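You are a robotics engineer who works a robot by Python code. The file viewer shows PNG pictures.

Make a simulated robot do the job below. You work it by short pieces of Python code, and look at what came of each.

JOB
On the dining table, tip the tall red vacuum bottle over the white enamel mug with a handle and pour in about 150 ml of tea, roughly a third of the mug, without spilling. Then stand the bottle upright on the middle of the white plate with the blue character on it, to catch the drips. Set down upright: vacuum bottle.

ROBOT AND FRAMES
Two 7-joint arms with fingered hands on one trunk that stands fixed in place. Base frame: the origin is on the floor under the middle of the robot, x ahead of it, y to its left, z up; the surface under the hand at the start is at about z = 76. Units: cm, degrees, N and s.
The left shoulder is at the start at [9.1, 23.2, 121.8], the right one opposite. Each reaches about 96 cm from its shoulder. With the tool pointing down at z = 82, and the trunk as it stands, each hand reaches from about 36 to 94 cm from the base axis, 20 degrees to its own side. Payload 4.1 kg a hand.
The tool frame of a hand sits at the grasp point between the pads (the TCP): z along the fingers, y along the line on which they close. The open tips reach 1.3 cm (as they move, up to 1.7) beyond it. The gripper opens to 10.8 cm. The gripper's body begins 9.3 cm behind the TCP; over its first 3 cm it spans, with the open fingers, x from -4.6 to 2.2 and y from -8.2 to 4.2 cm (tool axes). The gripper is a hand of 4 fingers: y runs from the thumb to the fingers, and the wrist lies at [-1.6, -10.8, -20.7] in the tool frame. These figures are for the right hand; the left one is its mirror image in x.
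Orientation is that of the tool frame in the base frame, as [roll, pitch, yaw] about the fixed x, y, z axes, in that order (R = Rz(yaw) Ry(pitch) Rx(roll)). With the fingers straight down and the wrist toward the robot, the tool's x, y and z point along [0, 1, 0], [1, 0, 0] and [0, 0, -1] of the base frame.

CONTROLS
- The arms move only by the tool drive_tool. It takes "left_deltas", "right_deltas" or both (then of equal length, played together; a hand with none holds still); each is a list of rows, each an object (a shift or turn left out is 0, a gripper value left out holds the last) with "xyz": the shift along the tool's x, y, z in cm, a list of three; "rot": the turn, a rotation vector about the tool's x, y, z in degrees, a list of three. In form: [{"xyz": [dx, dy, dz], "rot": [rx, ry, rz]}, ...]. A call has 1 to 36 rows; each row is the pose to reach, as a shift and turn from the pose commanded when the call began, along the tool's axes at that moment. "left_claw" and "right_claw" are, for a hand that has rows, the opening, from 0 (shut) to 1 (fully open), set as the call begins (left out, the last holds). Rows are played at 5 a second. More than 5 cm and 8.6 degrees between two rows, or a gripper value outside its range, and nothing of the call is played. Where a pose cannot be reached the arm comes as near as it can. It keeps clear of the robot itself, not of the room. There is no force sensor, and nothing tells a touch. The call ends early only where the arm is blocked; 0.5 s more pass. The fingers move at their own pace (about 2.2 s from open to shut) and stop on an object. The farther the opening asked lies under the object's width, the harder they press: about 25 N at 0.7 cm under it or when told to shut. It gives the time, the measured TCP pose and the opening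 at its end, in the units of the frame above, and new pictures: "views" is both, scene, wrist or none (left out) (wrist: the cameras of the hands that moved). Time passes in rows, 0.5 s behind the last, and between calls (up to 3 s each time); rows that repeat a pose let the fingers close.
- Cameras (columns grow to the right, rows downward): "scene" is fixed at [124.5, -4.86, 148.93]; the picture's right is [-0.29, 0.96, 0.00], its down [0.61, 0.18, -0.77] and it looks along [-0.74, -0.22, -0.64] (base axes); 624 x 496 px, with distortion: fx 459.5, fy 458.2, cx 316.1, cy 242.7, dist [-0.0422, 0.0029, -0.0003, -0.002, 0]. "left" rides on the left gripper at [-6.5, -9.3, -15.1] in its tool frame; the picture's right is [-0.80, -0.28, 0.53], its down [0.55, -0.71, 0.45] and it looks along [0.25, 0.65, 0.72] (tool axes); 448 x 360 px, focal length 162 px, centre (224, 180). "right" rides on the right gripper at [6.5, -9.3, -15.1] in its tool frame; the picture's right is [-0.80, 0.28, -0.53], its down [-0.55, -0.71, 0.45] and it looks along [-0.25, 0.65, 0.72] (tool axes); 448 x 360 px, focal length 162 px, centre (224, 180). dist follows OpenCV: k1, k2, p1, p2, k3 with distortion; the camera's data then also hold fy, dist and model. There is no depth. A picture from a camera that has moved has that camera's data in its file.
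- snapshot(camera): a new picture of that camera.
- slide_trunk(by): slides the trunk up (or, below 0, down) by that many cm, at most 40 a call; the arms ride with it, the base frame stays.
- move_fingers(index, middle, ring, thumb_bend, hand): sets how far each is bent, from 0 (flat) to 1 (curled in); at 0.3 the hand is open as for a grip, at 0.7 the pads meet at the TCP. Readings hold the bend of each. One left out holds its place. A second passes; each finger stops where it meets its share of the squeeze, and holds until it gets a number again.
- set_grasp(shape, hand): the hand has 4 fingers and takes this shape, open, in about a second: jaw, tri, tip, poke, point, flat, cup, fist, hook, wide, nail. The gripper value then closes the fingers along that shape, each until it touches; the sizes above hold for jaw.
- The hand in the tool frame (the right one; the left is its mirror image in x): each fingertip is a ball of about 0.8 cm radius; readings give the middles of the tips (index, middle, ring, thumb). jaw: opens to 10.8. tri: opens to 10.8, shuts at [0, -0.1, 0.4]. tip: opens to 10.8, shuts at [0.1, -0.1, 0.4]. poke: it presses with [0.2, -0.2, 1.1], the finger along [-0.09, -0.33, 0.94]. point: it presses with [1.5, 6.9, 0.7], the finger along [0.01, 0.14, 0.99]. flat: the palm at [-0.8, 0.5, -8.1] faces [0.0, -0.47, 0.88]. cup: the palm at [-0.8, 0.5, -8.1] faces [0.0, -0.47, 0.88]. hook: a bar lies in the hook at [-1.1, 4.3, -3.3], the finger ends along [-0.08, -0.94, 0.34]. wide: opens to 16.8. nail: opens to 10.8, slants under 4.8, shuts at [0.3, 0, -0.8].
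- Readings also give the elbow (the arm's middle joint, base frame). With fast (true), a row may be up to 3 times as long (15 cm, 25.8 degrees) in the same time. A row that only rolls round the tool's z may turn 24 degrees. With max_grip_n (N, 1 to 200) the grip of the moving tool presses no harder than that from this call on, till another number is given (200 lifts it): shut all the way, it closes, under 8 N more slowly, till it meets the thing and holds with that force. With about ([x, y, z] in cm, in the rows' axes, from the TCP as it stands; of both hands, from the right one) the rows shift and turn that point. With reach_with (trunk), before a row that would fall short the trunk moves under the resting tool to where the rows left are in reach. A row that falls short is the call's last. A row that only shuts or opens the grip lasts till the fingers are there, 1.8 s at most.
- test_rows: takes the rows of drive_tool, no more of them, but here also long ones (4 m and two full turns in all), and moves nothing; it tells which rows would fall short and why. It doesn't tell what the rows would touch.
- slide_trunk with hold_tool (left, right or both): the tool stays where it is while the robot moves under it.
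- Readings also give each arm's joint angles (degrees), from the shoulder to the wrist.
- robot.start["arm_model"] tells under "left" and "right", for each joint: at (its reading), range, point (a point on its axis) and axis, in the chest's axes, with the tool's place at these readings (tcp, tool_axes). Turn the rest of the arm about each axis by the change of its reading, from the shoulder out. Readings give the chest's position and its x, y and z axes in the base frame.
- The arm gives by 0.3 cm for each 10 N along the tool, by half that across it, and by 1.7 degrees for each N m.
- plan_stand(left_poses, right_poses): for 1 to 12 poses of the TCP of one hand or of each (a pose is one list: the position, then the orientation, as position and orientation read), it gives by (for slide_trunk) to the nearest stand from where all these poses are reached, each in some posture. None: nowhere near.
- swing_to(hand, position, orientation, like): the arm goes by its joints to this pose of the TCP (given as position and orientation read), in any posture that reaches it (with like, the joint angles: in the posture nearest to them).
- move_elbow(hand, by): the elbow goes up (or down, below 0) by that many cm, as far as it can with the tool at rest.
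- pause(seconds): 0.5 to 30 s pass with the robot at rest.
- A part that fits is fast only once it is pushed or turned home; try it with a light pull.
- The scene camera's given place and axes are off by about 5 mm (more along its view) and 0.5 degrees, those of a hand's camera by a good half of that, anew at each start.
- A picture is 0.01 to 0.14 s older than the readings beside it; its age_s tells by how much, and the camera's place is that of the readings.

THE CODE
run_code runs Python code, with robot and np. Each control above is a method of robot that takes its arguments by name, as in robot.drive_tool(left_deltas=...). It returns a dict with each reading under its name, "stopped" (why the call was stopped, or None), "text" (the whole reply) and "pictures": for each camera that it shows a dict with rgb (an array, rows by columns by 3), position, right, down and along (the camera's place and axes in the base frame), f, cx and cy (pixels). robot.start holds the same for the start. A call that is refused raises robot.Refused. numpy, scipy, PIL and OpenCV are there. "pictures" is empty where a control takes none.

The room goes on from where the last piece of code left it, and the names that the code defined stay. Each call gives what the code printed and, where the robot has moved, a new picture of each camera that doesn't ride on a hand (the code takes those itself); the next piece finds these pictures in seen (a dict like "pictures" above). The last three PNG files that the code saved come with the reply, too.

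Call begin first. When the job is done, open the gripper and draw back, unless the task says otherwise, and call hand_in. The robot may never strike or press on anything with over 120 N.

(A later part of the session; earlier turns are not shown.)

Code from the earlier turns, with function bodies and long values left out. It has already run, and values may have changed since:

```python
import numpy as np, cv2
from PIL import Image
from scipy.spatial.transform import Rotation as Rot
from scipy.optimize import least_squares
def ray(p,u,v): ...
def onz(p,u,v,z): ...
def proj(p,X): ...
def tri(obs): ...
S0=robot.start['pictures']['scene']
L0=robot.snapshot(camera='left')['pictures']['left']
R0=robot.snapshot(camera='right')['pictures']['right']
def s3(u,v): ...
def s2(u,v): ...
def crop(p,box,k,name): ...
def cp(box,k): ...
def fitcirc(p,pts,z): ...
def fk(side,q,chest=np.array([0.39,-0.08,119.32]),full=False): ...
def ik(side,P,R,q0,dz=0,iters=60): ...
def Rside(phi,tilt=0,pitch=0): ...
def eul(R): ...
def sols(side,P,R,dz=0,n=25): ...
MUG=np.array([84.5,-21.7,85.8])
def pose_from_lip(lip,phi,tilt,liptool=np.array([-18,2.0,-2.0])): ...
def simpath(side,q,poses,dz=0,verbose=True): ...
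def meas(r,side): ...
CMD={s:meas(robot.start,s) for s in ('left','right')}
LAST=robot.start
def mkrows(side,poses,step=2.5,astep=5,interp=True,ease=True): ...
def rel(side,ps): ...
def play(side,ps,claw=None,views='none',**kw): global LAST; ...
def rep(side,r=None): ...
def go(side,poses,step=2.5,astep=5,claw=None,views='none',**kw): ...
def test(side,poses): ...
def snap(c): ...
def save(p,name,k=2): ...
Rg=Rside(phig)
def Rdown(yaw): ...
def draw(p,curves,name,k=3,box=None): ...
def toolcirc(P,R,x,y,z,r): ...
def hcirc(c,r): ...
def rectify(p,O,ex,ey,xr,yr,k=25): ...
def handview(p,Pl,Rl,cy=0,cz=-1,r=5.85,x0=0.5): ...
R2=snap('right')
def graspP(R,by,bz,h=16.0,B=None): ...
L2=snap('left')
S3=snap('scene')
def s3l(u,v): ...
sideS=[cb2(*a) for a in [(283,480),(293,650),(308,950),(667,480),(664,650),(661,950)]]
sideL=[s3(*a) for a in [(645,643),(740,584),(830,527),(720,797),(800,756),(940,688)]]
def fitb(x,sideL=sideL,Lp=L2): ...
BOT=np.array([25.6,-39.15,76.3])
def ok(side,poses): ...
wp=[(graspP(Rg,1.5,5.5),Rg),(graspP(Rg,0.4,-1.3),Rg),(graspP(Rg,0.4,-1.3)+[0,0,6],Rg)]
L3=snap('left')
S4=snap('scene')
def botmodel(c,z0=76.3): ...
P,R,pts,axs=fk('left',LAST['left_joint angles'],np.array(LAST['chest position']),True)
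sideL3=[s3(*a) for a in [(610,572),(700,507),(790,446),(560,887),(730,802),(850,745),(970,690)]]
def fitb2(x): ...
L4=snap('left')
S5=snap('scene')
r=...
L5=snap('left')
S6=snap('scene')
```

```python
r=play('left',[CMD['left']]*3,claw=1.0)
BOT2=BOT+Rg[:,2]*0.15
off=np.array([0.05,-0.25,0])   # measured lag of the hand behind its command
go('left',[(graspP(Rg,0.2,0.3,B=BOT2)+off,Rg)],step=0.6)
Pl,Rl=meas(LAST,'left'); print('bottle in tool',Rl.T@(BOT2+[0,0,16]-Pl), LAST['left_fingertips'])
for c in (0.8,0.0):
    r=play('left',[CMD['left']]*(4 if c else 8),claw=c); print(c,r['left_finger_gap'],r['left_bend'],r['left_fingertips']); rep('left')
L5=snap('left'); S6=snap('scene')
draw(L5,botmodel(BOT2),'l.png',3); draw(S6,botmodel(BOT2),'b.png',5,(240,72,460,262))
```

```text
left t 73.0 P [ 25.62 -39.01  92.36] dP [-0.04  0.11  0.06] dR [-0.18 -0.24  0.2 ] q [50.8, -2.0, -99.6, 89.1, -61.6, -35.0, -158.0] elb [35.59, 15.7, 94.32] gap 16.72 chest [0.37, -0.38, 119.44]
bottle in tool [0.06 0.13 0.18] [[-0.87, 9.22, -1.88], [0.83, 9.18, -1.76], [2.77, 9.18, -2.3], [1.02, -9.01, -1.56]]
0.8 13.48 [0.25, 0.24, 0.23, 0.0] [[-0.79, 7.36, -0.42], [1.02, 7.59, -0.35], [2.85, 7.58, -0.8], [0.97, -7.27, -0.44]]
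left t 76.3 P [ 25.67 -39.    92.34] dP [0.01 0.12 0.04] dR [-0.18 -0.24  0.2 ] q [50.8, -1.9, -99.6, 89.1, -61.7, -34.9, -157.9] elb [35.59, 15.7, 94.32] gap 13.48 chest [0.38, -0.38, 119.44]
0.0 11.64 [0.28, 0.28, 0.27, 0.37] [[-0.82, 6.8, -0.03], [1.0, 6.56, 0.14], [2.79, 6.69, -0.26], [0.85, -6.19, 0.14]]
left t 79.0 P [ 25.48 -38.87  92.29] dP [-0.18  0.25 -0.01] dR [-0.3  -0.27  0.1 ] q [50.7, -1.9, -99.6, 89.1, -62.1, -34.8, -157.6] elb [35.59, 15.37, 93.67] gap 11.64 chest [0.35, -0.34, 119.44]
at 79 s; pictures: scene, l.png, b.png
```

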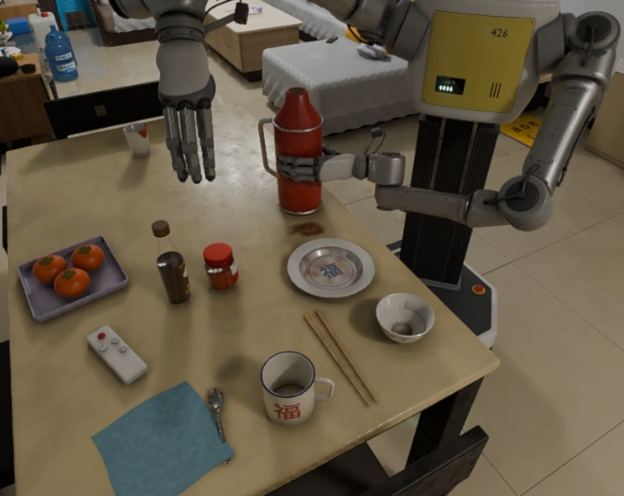

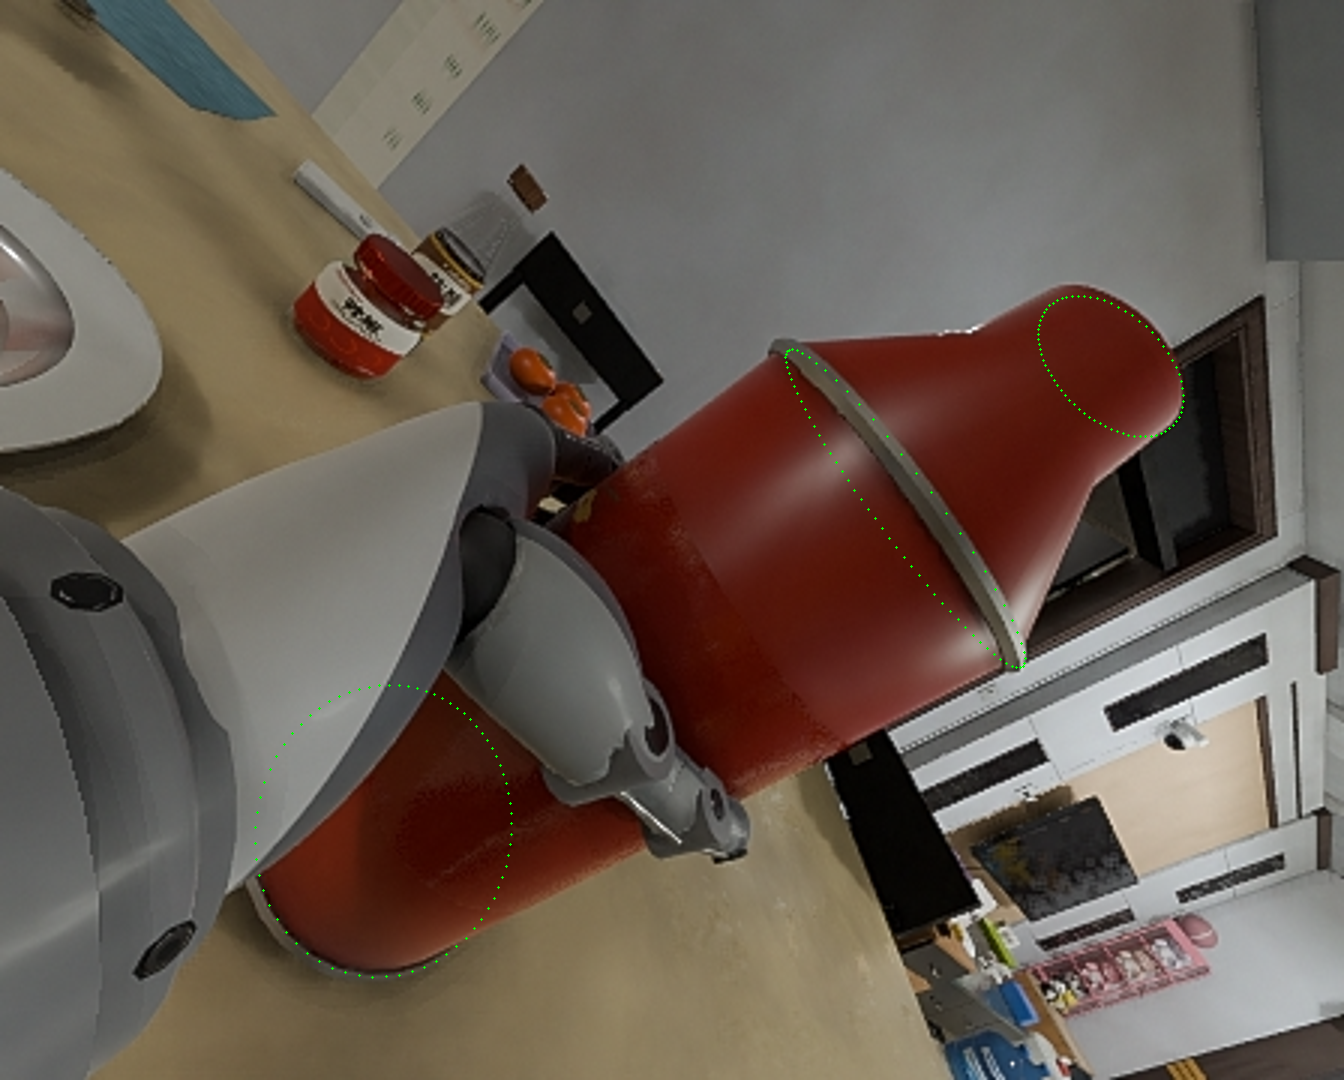

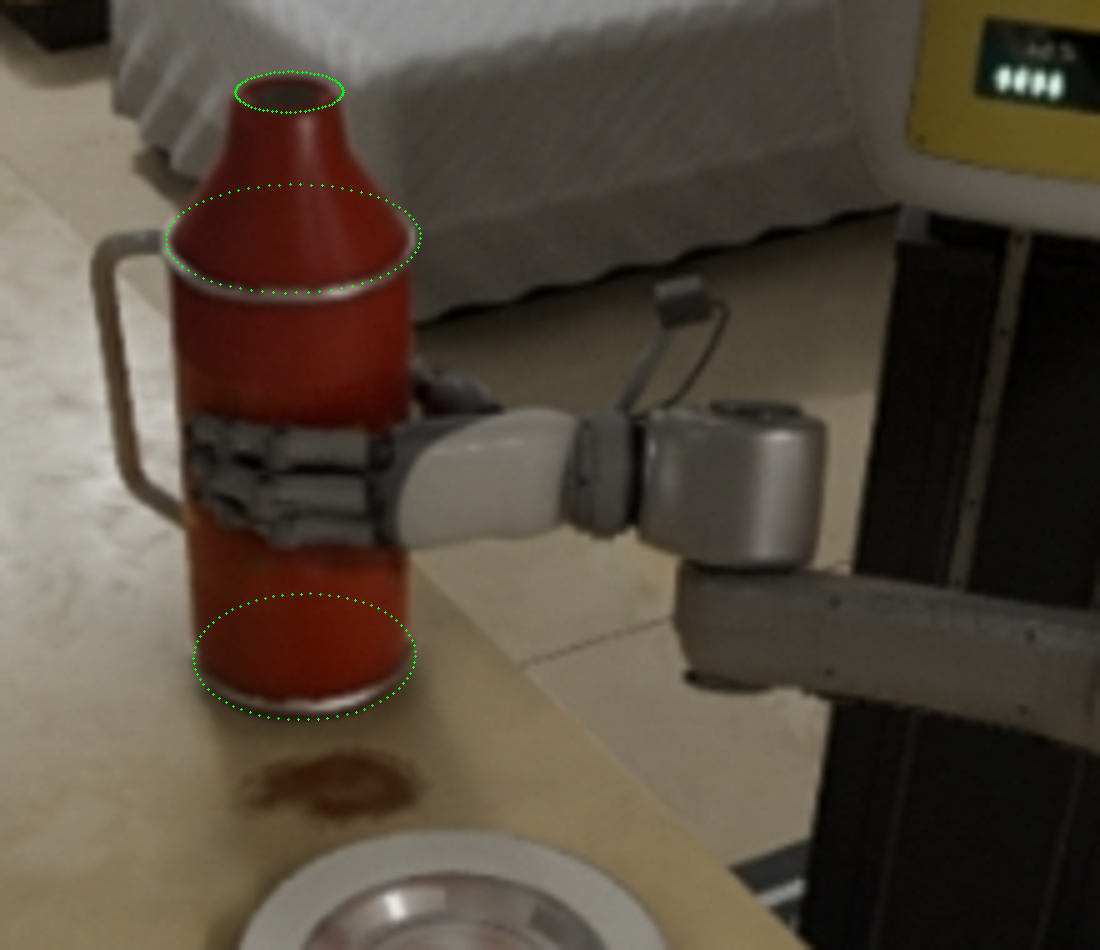

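```python
Pgr,Rgr=CMD['left']; Pgm,Rgm=meas(LAST,'left')
go('left',[(Pgr+[0,0,2.0],Rgr)],step=0.4)
print(LAST['left_fingertips'])
L6=snap('left'); S7=snap('scene')
r=robot.pause(seconds=3); LAST=r; rep('left'); print(r['left_fingertips'])
L7=snap('left')
def overlay(a,b):
    ga=a['rgb'].astype(float).mean(2); gb=b['rgb'].astype(float).mean(2)
    return np.clip(np.stack([ga,gb,gb],2)*1.6,0,255).astype(np.uint8)
Image.fromarray(np.hstack([overlay(L5,L6),overlay(L6,L7)])).resize((1792,720),Image.BICUBIC).save('o.png')
draw(S7,botmodel(BOT2,78.3),'b.png',5,(240,52,460,262))
```

```text
left t 81.1 P [ 25.56 -39.    94.23] dP [-0.1   0.12 -0.07] dR [-0.14 -0.15  0.3 ] q [52.9, -1.8, -99.3, 92.4, -56.6, -36.7, -161.7] elb [36.63, 15.29, 95.19] gap 11.69 chest [0.62, -0.37, 119.29]
[[-0.82, 6.8, -0.03], [1.0, 6.56, 0.14], [2.79, 6.69, -0.26], [0.85, -6.19, 0.14]]
left t 84.1 P [ 25.55 -38.99  94.21] dP [-0.11  0.13 -0.09] dR [-0.14 -0.15  0.3 ] q [52.9, -1.8, -99.3, 92.4, -56.7, -36.7, -161.7] elb [36.63, 15.29, 95.19] gap 11.63 chest [0.62, -0.36, 119.29]
[[-0.83, 6.73, 0.02], [0.97, 6.62, 0.32], [2.83, 6.57, -0.11], [0.79, -6.35, 0.03]]
at 84 s; pictures: scene, o.png, b.png
```

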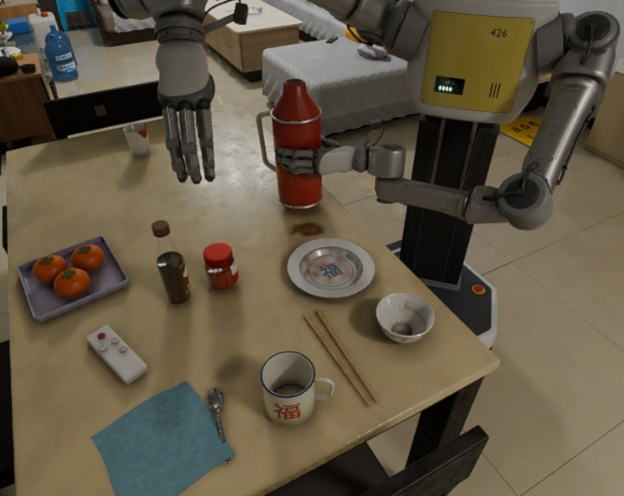

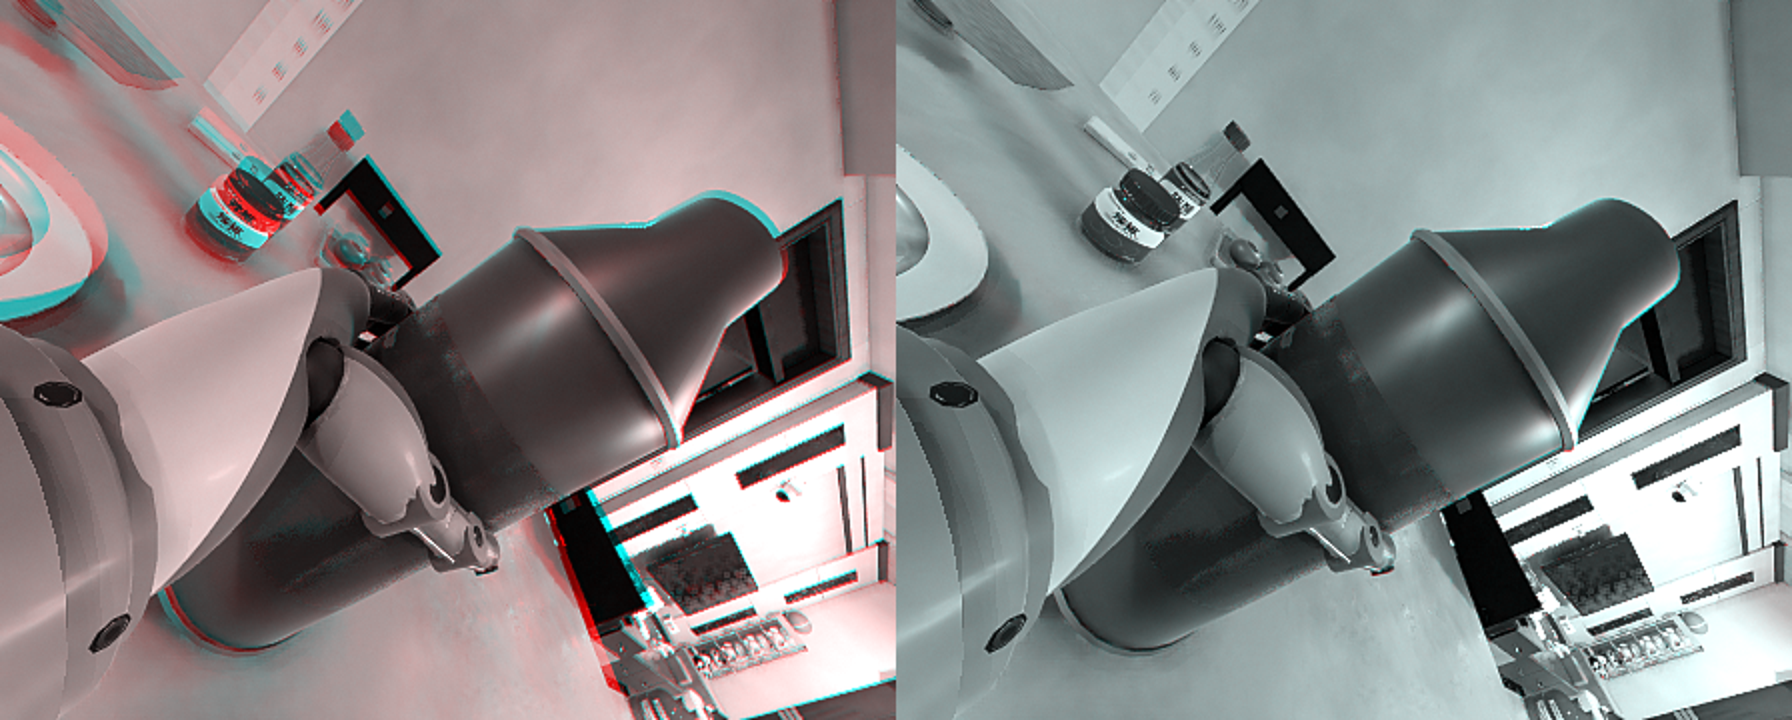

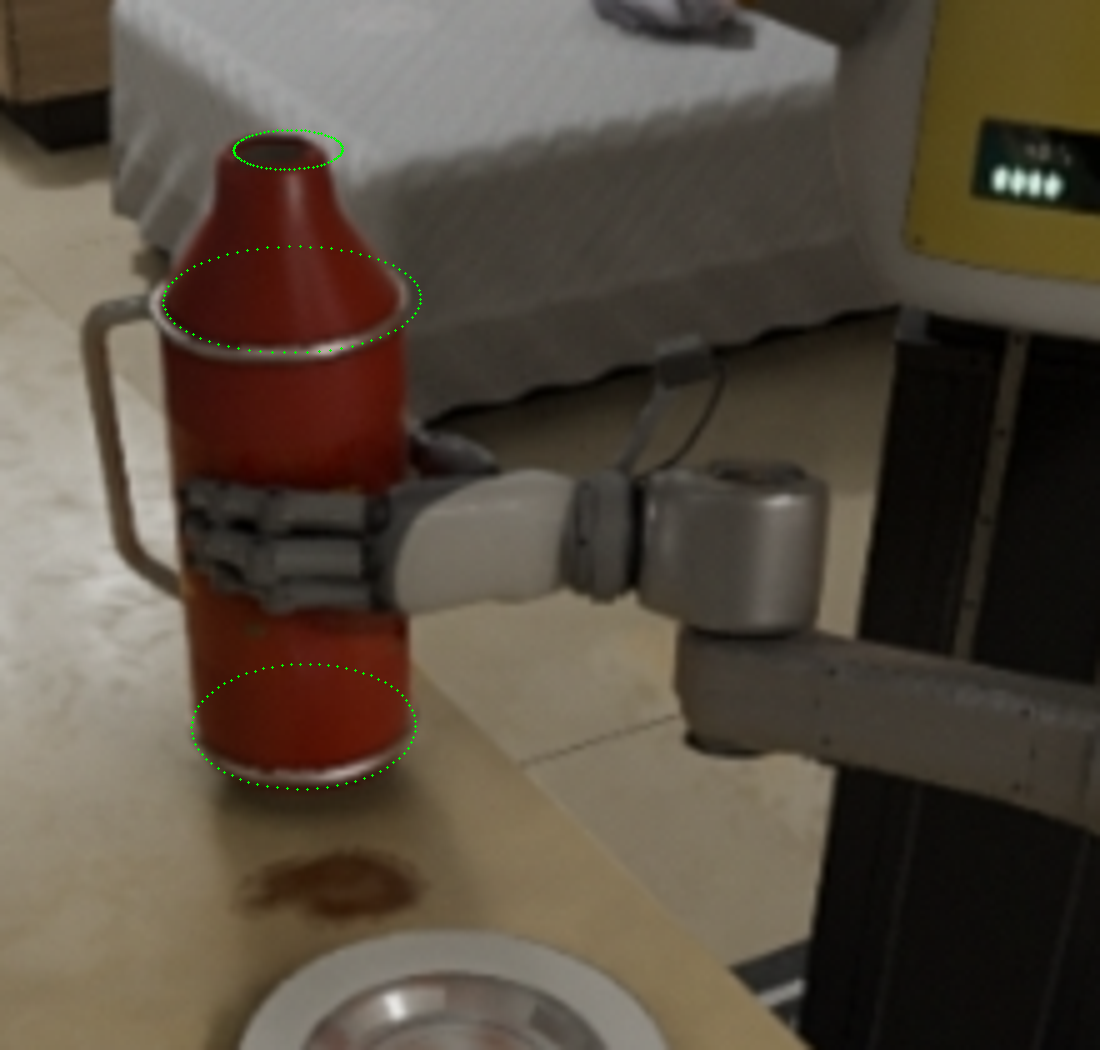

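```python
from scipy.ndimage import map_coordinates
# bottle frame: origin on the axis at 16 cm over the base
PROF=np.array([(0.8,5.95),(24.6,5.95),(25.4,5.85),(29.6,2.95),(31.9,2.62),(32.2,2.4)])
def bpose(x):
    # in the tool frame: x=[dx,y,z,ay,az]; up = -x tilted
    up=np.array([-1,np.tan(np.radians(x[3])),np.tan(np.radians(x[4]))]); up/=np.linalg.norm(up)
    return np.array(x[:3]),up
def basis(up):
    a=np.cross(up,[0.3,0.2,0.9]) if abs(up[2])<0.8 else np.cross(up,[1,0,0]); a/=np.linalg.norm(a); return a,np.cross(up,a)
def silpts(C,up,cam,segs=((0,1,40),(2,3,10),(3,4,6)),prof=None):
    prof=PROF if prof is None else prof
    out=[];nrm=[]
    v=cam-C; vh=v@up; vr=v-vh*up; D=np.linalg.norm(vr); e1=vr/D; e2=np.cross(up,e1)
    for i,j,n in segs:
        (h0,r0),(h1,r1)=prof[i],prof[j]; k=(r1-r0)/(h1-h0)
        for s in (np.arange(n)+.5)/n:
            h=h0+(h1-h0)*s-16; r=r0+(r1-r0)*s
            c=(r+k*(vh-h))/D
            c=np.clip(c,-1,1); sn=np.sqrt(1-c*c)
            for sg in (1,-1):
                rad=c*e1+sg*sn*e2; out.append(C+up*h+r*rad); nn=rad-k*up; nrm.append(nn/np.linalg.norm(nn))
    return np.array(out),np.array(nrm),e1,e2
def modelpts(C,up,cam):
    X,N,e1,e2=silpts(C,up,cam); typ=[0]*len(X); X=list(X);N=list(N)
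    below=(cam-C)@up<16.2
    for a in np.radians(np.linspace(-60,60,13)):
        rad=np.cos(a)*e1+np.sin(a)*e2
        if not below: rad=-rad
        X.append(C+up*(32.1-16)+2.5*rad); N.append(up+0.5*rad); typ.append(0)
    for a in np.radians(np.linspace(-55,55,21)):
        rad=np.cos(a)*e1+np.sin(a)*e2
        X.append(C+up*(25-16)+6.2*rad); N.append(up); typ.append(1)
    for a in np.radians(np.linspace(-55,55,15)):
        rad=np.cos(a)*e1+np.sin(a)*e2
        X.append(C+up*(0.75-16)+5.95*rad); N.append(-up+0.0*rad); typ.append(0)
    return np.array(X),np.array(N),np.array(typ)
def redness(p):
    a=p['rgb'].astype(float); return cv2.GaussianBlur((a[...,0]+3)/(a.sum(2)+9),(0,0),0.6)
def findedges(p,red,C,up,rad):
    X,N,typ=modelpts(C,up,np.array(p['position']))
    uv=proj(p,X); n=proj(p,X+0.05*N)-uv
    # use the normal of the outline in the picture
    for i in range(len(X)):
        ray_=X[i]-p['position']
        if i<112: t=np.cross(N[i],np.cross(up,N[i])); 
        else:
            rr=X[i]-C; rr-=up*(rr@up); t=np.cross(up,rr)
        tt=proj(p,X[i]+0.05*t/np.linalg.norm(t))[0]-uv[i]; m=np.array([tt[1],-tt[0]]); m/=np.linalg.norm(m)
        n[i]=m if m@n[i]>0 else -m
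    s=np.arange(-rad,rad+.01,0.25); obs=[]
    H,W=red.shape
    for i in range(len(X)):
        q=uv[i]+s[:,None]*n[i]
        if q.min()<1 or q[:,0].max()>W-2 or q[:,1].max()>H-2: continue
        f=lambda d: map_coordinates(red,[(q+d*n[i])[:,1],(q+d*n[i])[:,0]],order=1,mode='nearest')
        if typ[i]==0:
            g=f(-1)-f(1); g[f(-2)<0.5]=0; g[f(2.0)>0.5]=0
        else:
            w=2.5 if p['f']<200 else 1.5
            g=np.minimum(f(-w-1),f(w+1))-(f(-w/2)+f(0)+f(w/2))/3
        j=g.argmax()
        if g[j]>0.07 and 0<j<len(s)-1:
            w=np.clip(g-0.7*g[j],0,None)*(np.abs(s-s[j])<2); sj=(w*s).sum()/w.sum()
            obs.append((i,uv[i]+sj*n[i],n[i]))
    return obs
def track(pics,Pl,Rl,x0,rads=(7,4,2.5),show=None):
    x=np.array(x0,float); reds=[redness(p) for p in pics]
    def W(x):
        c,u=bpose(x); return Pl+Rl@c,Rl@u
    for rad in rads:
        C,up=W(x); O=[findedges(p,rd,C,up,rad) for p,rd in zip(pics,reds)]
        def res(x):
            C,up=W(x); out=[]
            for p,o in zip(pics,O):
                if not o: continue
                X,_,_=modelpts(C,up,np.array(p['position'])); uv=proj(p,X[[a[0] for a in o]])
                out.append(((uv-np.array([a[1] for a in o]))*np.array([a[2] for a in o])).sum(1))
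            return np.concatenate(out)
        r=least_squares(res,x,loss='cauchy',f_scale=0.6); x=r.x
    if show:
        C,up=W(x); p=pics[0]
        draw(p,[(modelpts(C,up,np.array(p['position']))[0],(0,255,0))],show,3)
    return x,len(r.fun),float(np.median(np.abs(r.fun)))
def toolcam(p):
    # a left picture, with its camera in the tool frame
    q=dict(p); q.update(TC); return q
_P,_R=meas(robot.start,'left')
TC=dict(position=_R.T@(L0['position']-_P),right=_R.T@L0['right'],down=_R.T@L0['down'],along=_R.T@L0['along']); print(TC)
def inhand(p,x0,**k): return track([toolcam(p)],np.zeros(3),np.eye(3),x0,**k)
xb=np.array([0,0.25,0.3,0,0])
for L in (L5,L6,L7):
    xb,n,e=inhand(L,xb,show='t.png'); print(xb,n,e)
for i in range(3):
    LAST=robot.pause(seconds=4); xb,n,e=inhand(snap('left'),xb); print(LAST['clock'],xb,n,e,LAST['left_finger_gap'])
```

```text
{'position': array([ -6.52,  -9.27, -15.07]), 'right': array([-0.8 , -0.28,  0.53]), 'down': array([ 0.55, -0.71,  0.45]), 'along': array([0.25, 0.65, 0.72])}
[ 0.31  0.18 -0.3  -0.46 -0.86] 63 0.21695656317073717
[ 0.36  0.21 -0.27 -0.12  0.66] 70 0.22788563358773367
[ 0.36  0.17 -0.27 -0.4   0.71] 65 0.1688422491619609
88.1 [ 0.35  0.16 -0.26 -0.62  1.07] 68 0.20151836126283512 11.52
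92.1 [ 0.34  0.17 -0.26 -0.55  0.93] 67 0.2176530666131229 11.57
96.1 [ 0.35  0.18 -0.23 -0.53  1.37] 67 0.22377618296467 11.53
at 96 s; pictures: scene, t.png
```

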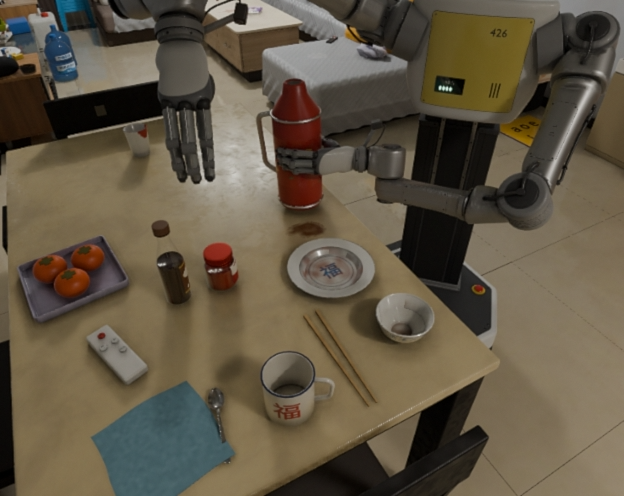

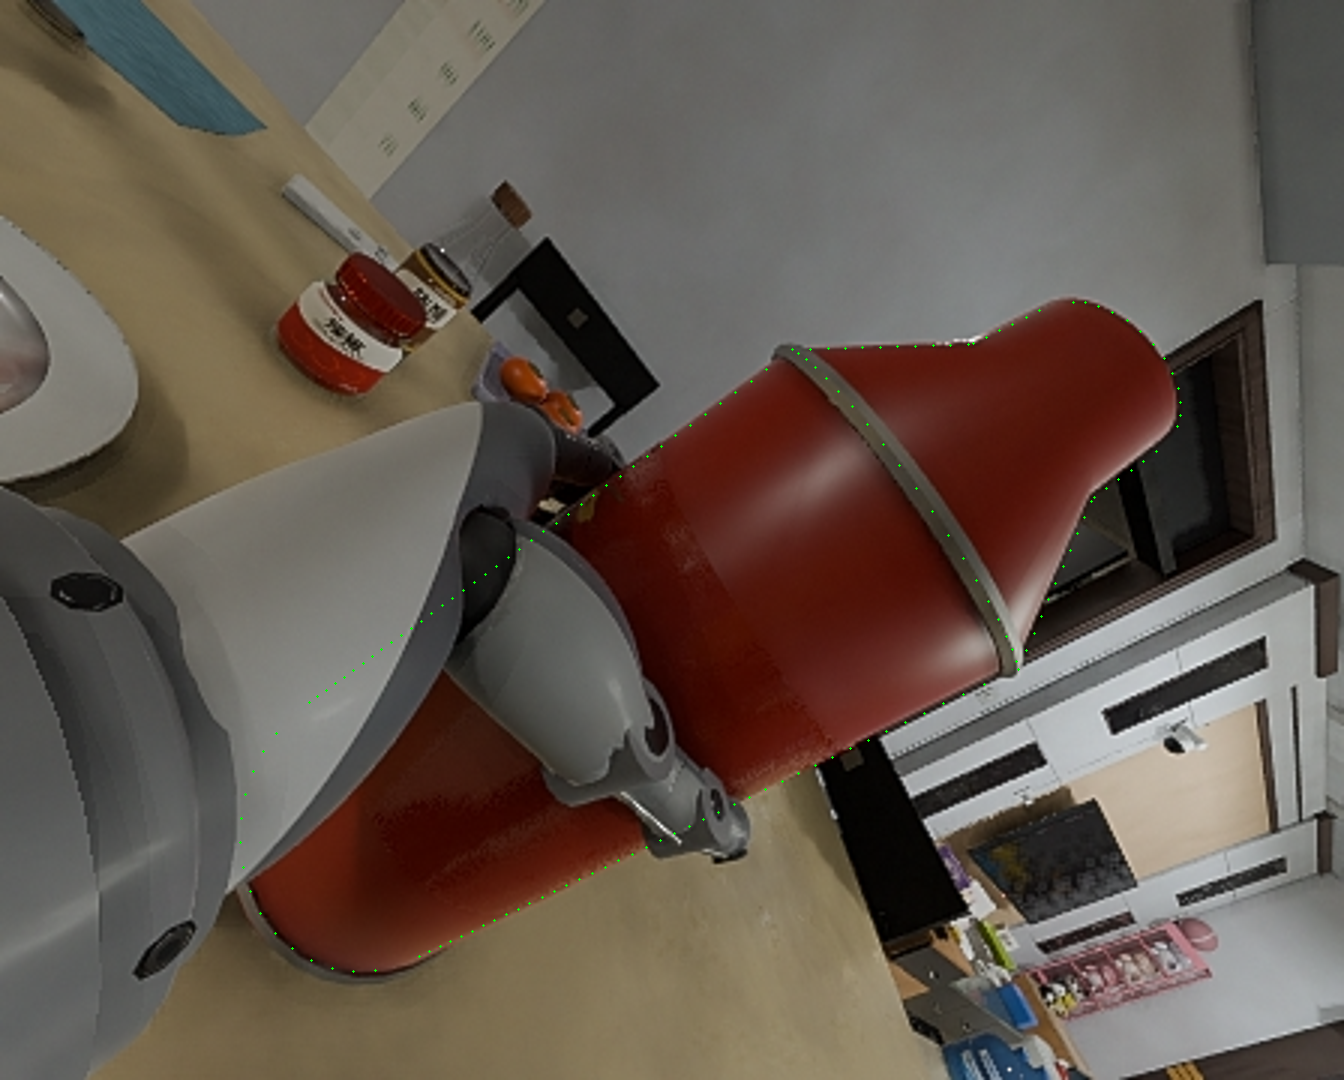

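```python
for i in range(3):
    LAST=robot.pause(seconds=7); xb,n,e=inhand(snap('left'),xb); print(LAST['clock'],xb,n,e,LAST['left_finger_gap'])
wp=[(Pgr+[0,0,4.0],Rgr),(Pgr+[3,0,4.0],Rside(-115,25))]
assert ok('left',wp)
go('left',wp,step=0.6,astep=2)
for i in range(3):
    xb,n,e=inhand(snap('left'),xb,show='t.png'); print(LAST['clock'],xb,n,e,LAST['left_finger_gap'],LAST['left_fingertips']); LAST=robot.pause(seconds=4)
```

```text
103.1 [ 0.35  0.17 -0.23 -0.47  1.22] 65 0.26898798215250885 11.59
110.1 [ 0.36  0.18 -0.22 -0.44  1.49] 70 0.23526613330006693 11.54
117.1 [ 0.36  0.17 -0.21 -0.42  1.47] 67 0.2534708322861708 11.54
left t 122.5 P [ 28.55 -38.88  96.33] dP [-0.11  0.24  0.03] dR [ 0.03 -0.23 -0.13] q [69.7, 0.6, -102.2, 101.8, -26.2, -40.1, -151.5] elb [42.48, 14.33, 104.23] gap 11.53 chest [0.65, -0.37, 119.26]
122.5 [ 0.34  0.27 -0.17 -0.26  1.92] 77 0.34368236951183984 11.53 [[-0.91, 6.8, 0.0], [0.93, 6.62, 0.29], [2.64, 6.61, -0.17], [0.78, -6.17, 0.13]]
126.5 [ 0.34  0.27 -0.18 -0.39  1.84] 76 0.3029213741253389 11.54 [[-0.91, 6.8, 0.0], [0.93, 6.62, 0.29], [2.64, 6.61, -0.17], [0.78, -6.17, 0.13]]
130.5 [ 0.34  0.27 -0.19 -0.36  1.91] 74 0.3114464281247058 11.55 [[-0.91, 6.8, 0.0], [0.93, 6.62, 0.29], [2.64, 6.61, -0.17], [0.78, -6.17, 0.13]]
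at 135 s; pictures: scene, t.png
```

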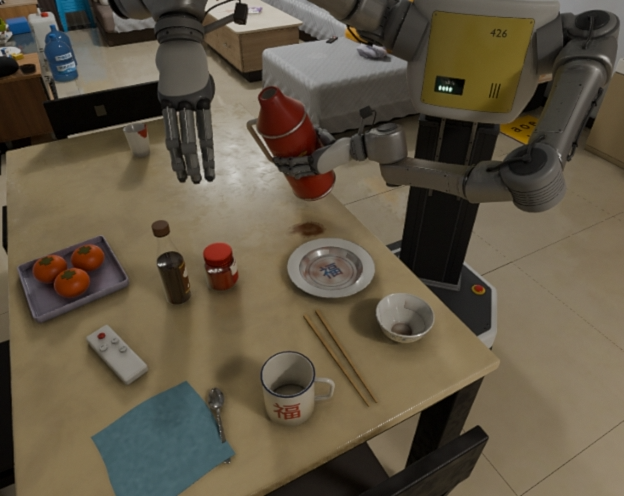

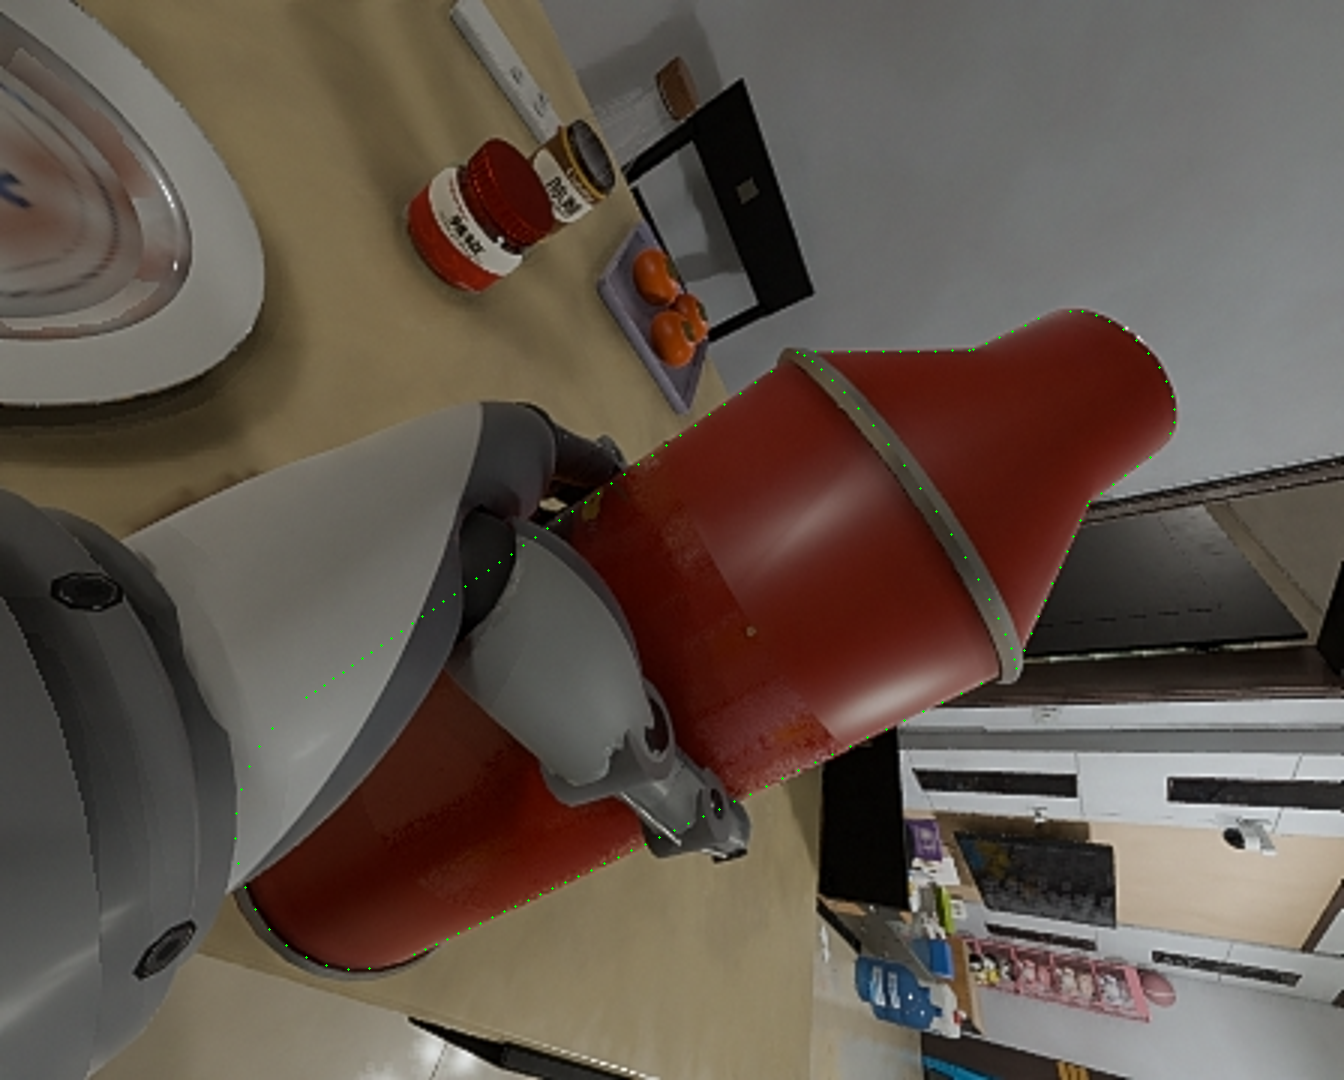

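```python
wp=[(Pgr+[3,0,5.0],Rside(-115,0)),(np.array([38,-27,98.5]),Rside(-112,0)),(np.array([48,-20,98.5]),Rside(-105,0))]
assert ok('left',wp)
go('left',wp,step=1.2,astep=2.5)
xb,n,e=inhand(snap('left'),xb); print(xb,n,e,LAST['left_finger_gap'])
_P,_R=meas(robot.start,'right')
TR=dict(position=_R.T@(R0['position']-_P),right=_R.T@R0['right'],down=_R.T@R0['down'],along=_R.T@R0['along'],f=162.3,cx=224,cy=180)
cands=[]
for cam in ([76,-36,110],[78,-36,108],[80,-36,110],[82,-36,108]):
  cam=np.array(cam,float)
  for yaw in range(30,151,15):
    for rx in range(-45,46,15):
      for ry in range(-45,46,15):
        R=Rdown(yaw)@Rot.from_euler('xy',[rx,ry],degrees=True).as_matrix()
        P=cam-R@TR['position']
        pts=(np.array([MUG,MUG+[0,4,-7],MUG+[4,0,0],MUG+[-4,0,0],MUG+[0,-4,0],[82,-21.7,90]])-P)@R
        uv=proj(TR,pts); 
        if ((pts-TR['position'])@TR['along']).min()<3 or uv[:,0].min()<10 or uv[:,0].max()>190 or uv[:,1].min()<10 or uv[:,1].max()>350: continue
        hp=P+np.array([[0,7,1],[-3,7,1],[0,-7,1],[0,0,-8]])@R.T
        if hp[:,1].max()>-36 or hp[:,2].min()<92: continue
        w=P+R@[-1.6,-10.8,-20.7]; d=np.linalg.norm(w-[8.5,-23.5,121])
        if d<70: cands.append((d,cam,yaw,rx,ry,P,R,uv[0]))
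print(len(cands))
for c in sorted(cands,key=lambda c:(-c[1][0],c[0]))[:25]: print(round(c[0],1),c[1],c[2:5],c[5],c[7])
```

```text
left t 146.5 P [ 47.88 -19.92  98.62] dP [-0.12  0.08  0.12] dR [0.07 0.07 0.1 ] q [63.3, 32.0, -92.4, 101.0, -71.9, -28.6, -131.1] elb [42.54, 34.97, 105.97] gap 11.55 chest [0.58, -0.16, 119.36]
[ 0.41  0.23 -0.13 -0.05  2.73] 86 0.34529687285643706 11.55
2
67.4 [ 76. -36. 110.] (75, 0, 15) [ 84.32 -40.59  93.88] [ 59.61 212.65]
69.8 [ 76. -36. 110.] (90, 0, 15) [ 85.23 -38.28  93.88] [ 97.59 194.1 ]
at 146 s; pictures: scene
```

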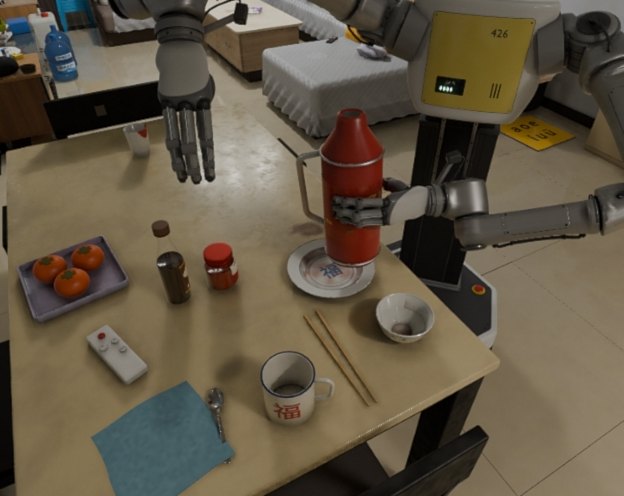

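```python
wp=[(np.array([57.4,-27.2,99.0]),Rside(-105,25))]
assert ok('left',wp)
go('left',wp,step=1.0,astep=2)
xb,n,e=inhand(snap('left'),xb); print(xb,n,e,LAST['left_finger_gap'])
R3=snap('right'); 
def bworld(r=None,x=None):
    Pl,Rl=meas(r or LAST,'left'); c,u=bpose(xb if x is None else x); return Pl+Rl@c,Rl@u
C,up=bworld(); m=C+up*16.2; uv=proj(R3,m)[0]; print(m,uv)
save(R3,'r.png')
def zoom(p,X,w,k,name=None,gamma=1):
    u,v=proj(p,X)[0].round().astype(int); im=Image.fromarray(p['rgb']).crop((u-w,v-w,u+w,v+w)).resize((2*w*k,2*w*k),Image.BICUBIC)
    a=(255*(np.array(im)/255.)**gamma).astype(np.uint8)
    if name: Image.fromarray(a).save(name)
    return a
zoom(R3,m,50,8,'z.png',0.5);
```

```text
left t 150.8 P [ 57.33 -27.08  99.09] dP [-0.07  0.12  0.09] dR [-0.1  -0.39  0.1 ] q [72.0, 23.1, -89.0, 83.2, -54.2, -8.2, -117.8] elb [45.69, 27.78, 109.81] gap 11.55 chest [0.64, -0.31, 119.33]
[ 0.44  0.27 -0.13 -0.53  3.31] 92 0.3929405838467618 11.55
[ 63.56 -29.57 113.35] [ 97.24 212.73]
at 151 s; pictures: scene, r.png, z.png
```

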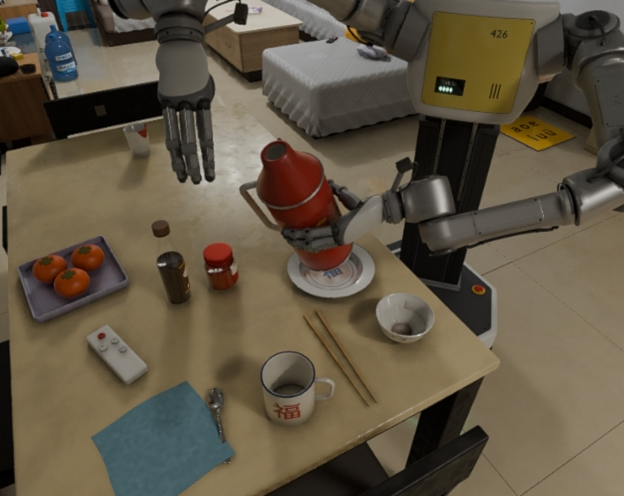

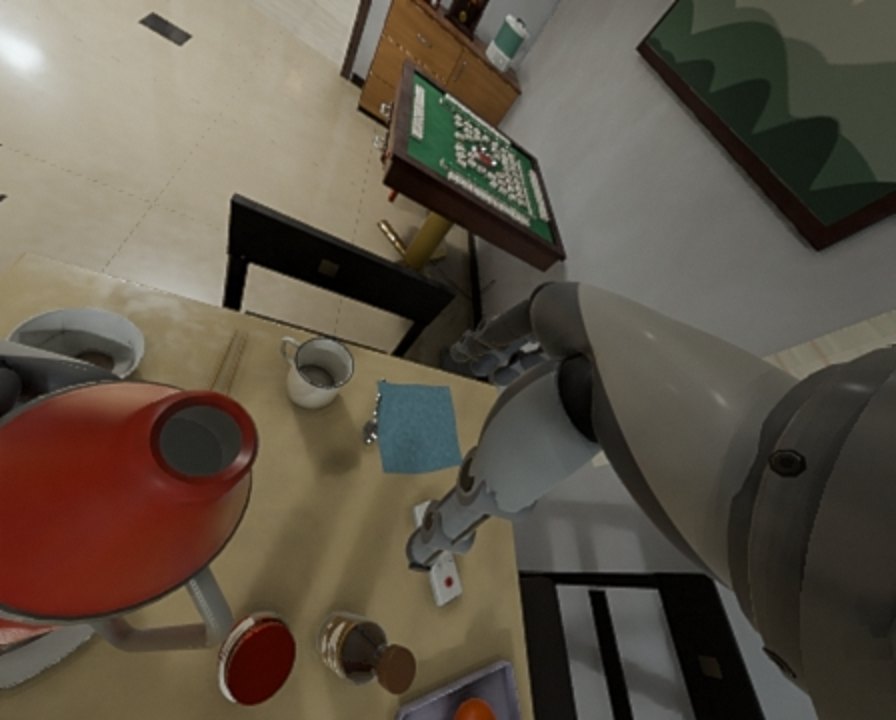

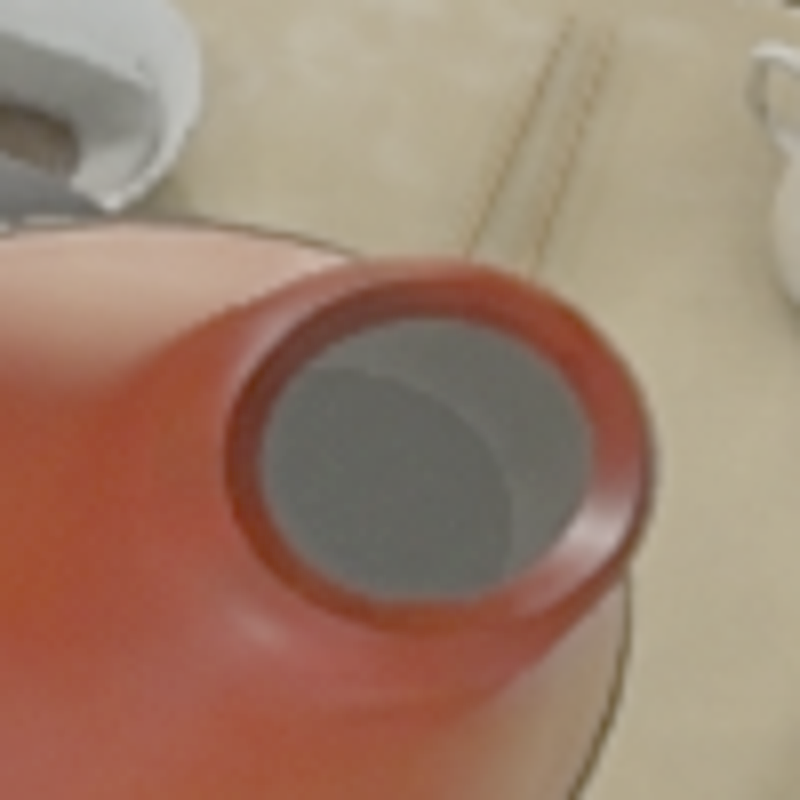

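```python
print('bowl rim',tri([(S0,*s3(1215,945)),(L0,*s2(611,535)),(R2,*s2(77,350))]))
wp=[(np.array([61.8,-30.5,99.0]),Rside(-105,0))]
assert ok('left',wp)
go('left',wp,step=0.8,astep=2)
xb,n,e=inhand(snap('left'),xb); print(xb,n,e,LAST['left_finger_gap'])
R4=snap('right'); C,up=bworld(); m=C+up*16.2; print(m,up,R4['position'],proj(R4,m))
d=R4['position']-m; print(np.degrees(np.arccos(d@up/np.linalg.norm(d))))
zoom(R4,m,50,8,'z.png',0.5);
```

```text
bowl rim (array([62.61, -5.54, 81.4 ]), [0.052794480119154115, 0.23088401839594058, 0.23658546071908354])
left t 155.1 P [ 61.74 -30.41  99.11] dP [-0.06  0.09  0.11] dR [0.04 0.7  0.2 ] q [43.9, -0.1, -44.6, 63.8, -67.8, 16.6, -170.1] elb [35.05, 17.97, 92.76] gap 11.55 chest [0.63, -0.36, 119.33]
[ 0.45  0.23 -0.06 -0.09  3.47] 77 0.3165165053981323 11.55
[ 61.9  -31.36 114.83] [-0.   -0.06  1.  ] [ 61.26 -34.92 131.65] [[ 85.76 237.15]]
8.784840783150461
at 155 s; pictures: scene, z.png
```

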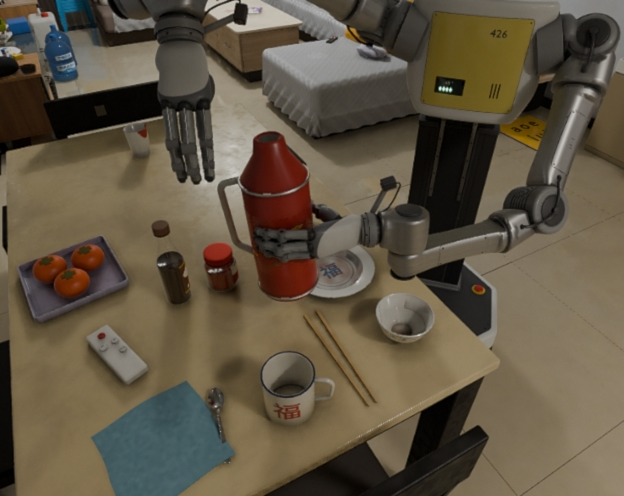

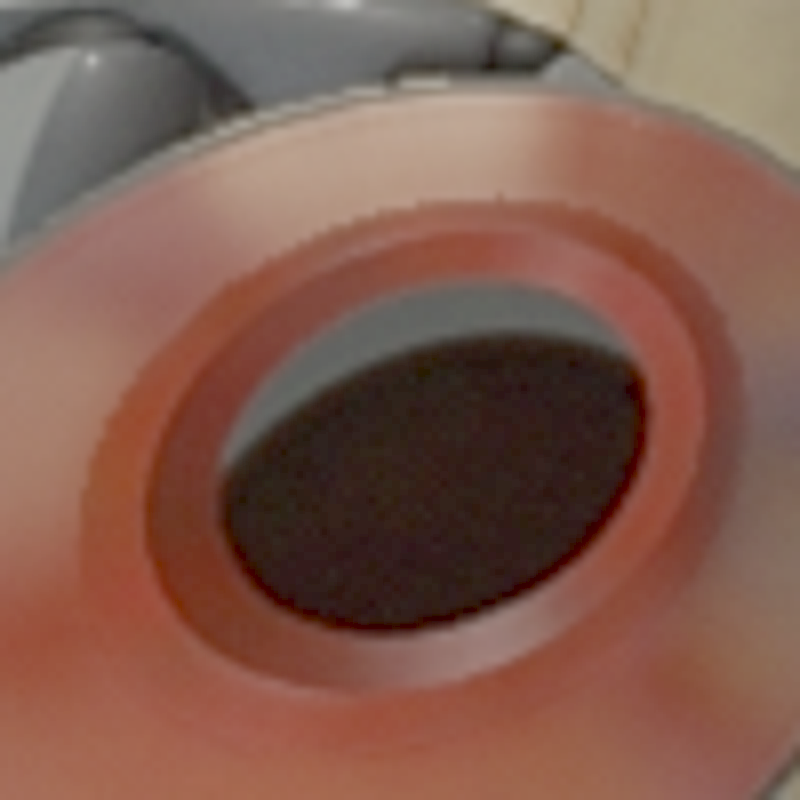

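```python
looks=[]; ims=[]
for y in (-28.5,-26.5,-24.5):
    go('left',[(np.array([61.8,y,99.0]),Rside(-103,0))],step=0.7,astep=2)
    xb,n,e=inhand(snap('left'),xb); print(xb,n,e,LAST['left_finger_gap'])
    Rk=snap('right'); C,up=bworld(); m=C+up*16.2; d=Rk['position']-m; print(np.degrees(np.arccos(d@up/np.linalg.norm(d))),proj(Rk,m))
    looks.append((Rk,C,up)); ims.append(zoom(Rk,m,40,8,None,0.5))
Image.fromarray(np.hstack(ims)).save('z.png')
```

```text
left t 156.6 P [ 61.74 -28.4   99.09] dP [-0.06  0.1   0.09] dR [-0.05  0.4  -0.  ] q [42.9, 3.1, -46.0, 67.7, -69.4, 14.0, -166.7] elb [34.86, 20.24, 92.24] gap 11.56 chest [0.64, -0.34, 119.33]
[ 0.45  0.26 -0.06 -0.13  3.81] 75 0.250886229639428 11.56
14.526954105646064 [[ 70.56 217.68]]
left t 158.1 P [ 61.67 -26.23  99.18] dP [-0.13  0.27  0.18] dR [ 0.23  0.19 -0.  ] q [42.2, 6.0, -46.2, 70.6, -69.8, 14.4, -165.2] elb [34.97, 22.05, 92.03] gap 11.56 chest [0.63, -0.32, 119.33]
[ 0.46  0.26 -0.07 -0.29  3.71] 78 0.2280538480686019 11.56
20.71945789849021 [[ 52.19 196.64]]
left t 159.6 P [ 61.63 -24.4   99.05] dP [-0.17  0.1   0.05] dR [ 0.23  0.19 -0.  ] q [41.1, 8.3, -45.9, 72.9, -69.8, 15.2, -164.6] elb [34.65, 24.06, 91.96] gap 11.56 chest [0.63, -0.31, 119.33]
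[ 0.46  0.26 -0.08 -0.32  3.68] 79 0.2714314687538663 11.56
25.590419713152755 [[ 38.49 178.76]]
at 160 s; pictures: scene, z.png
```

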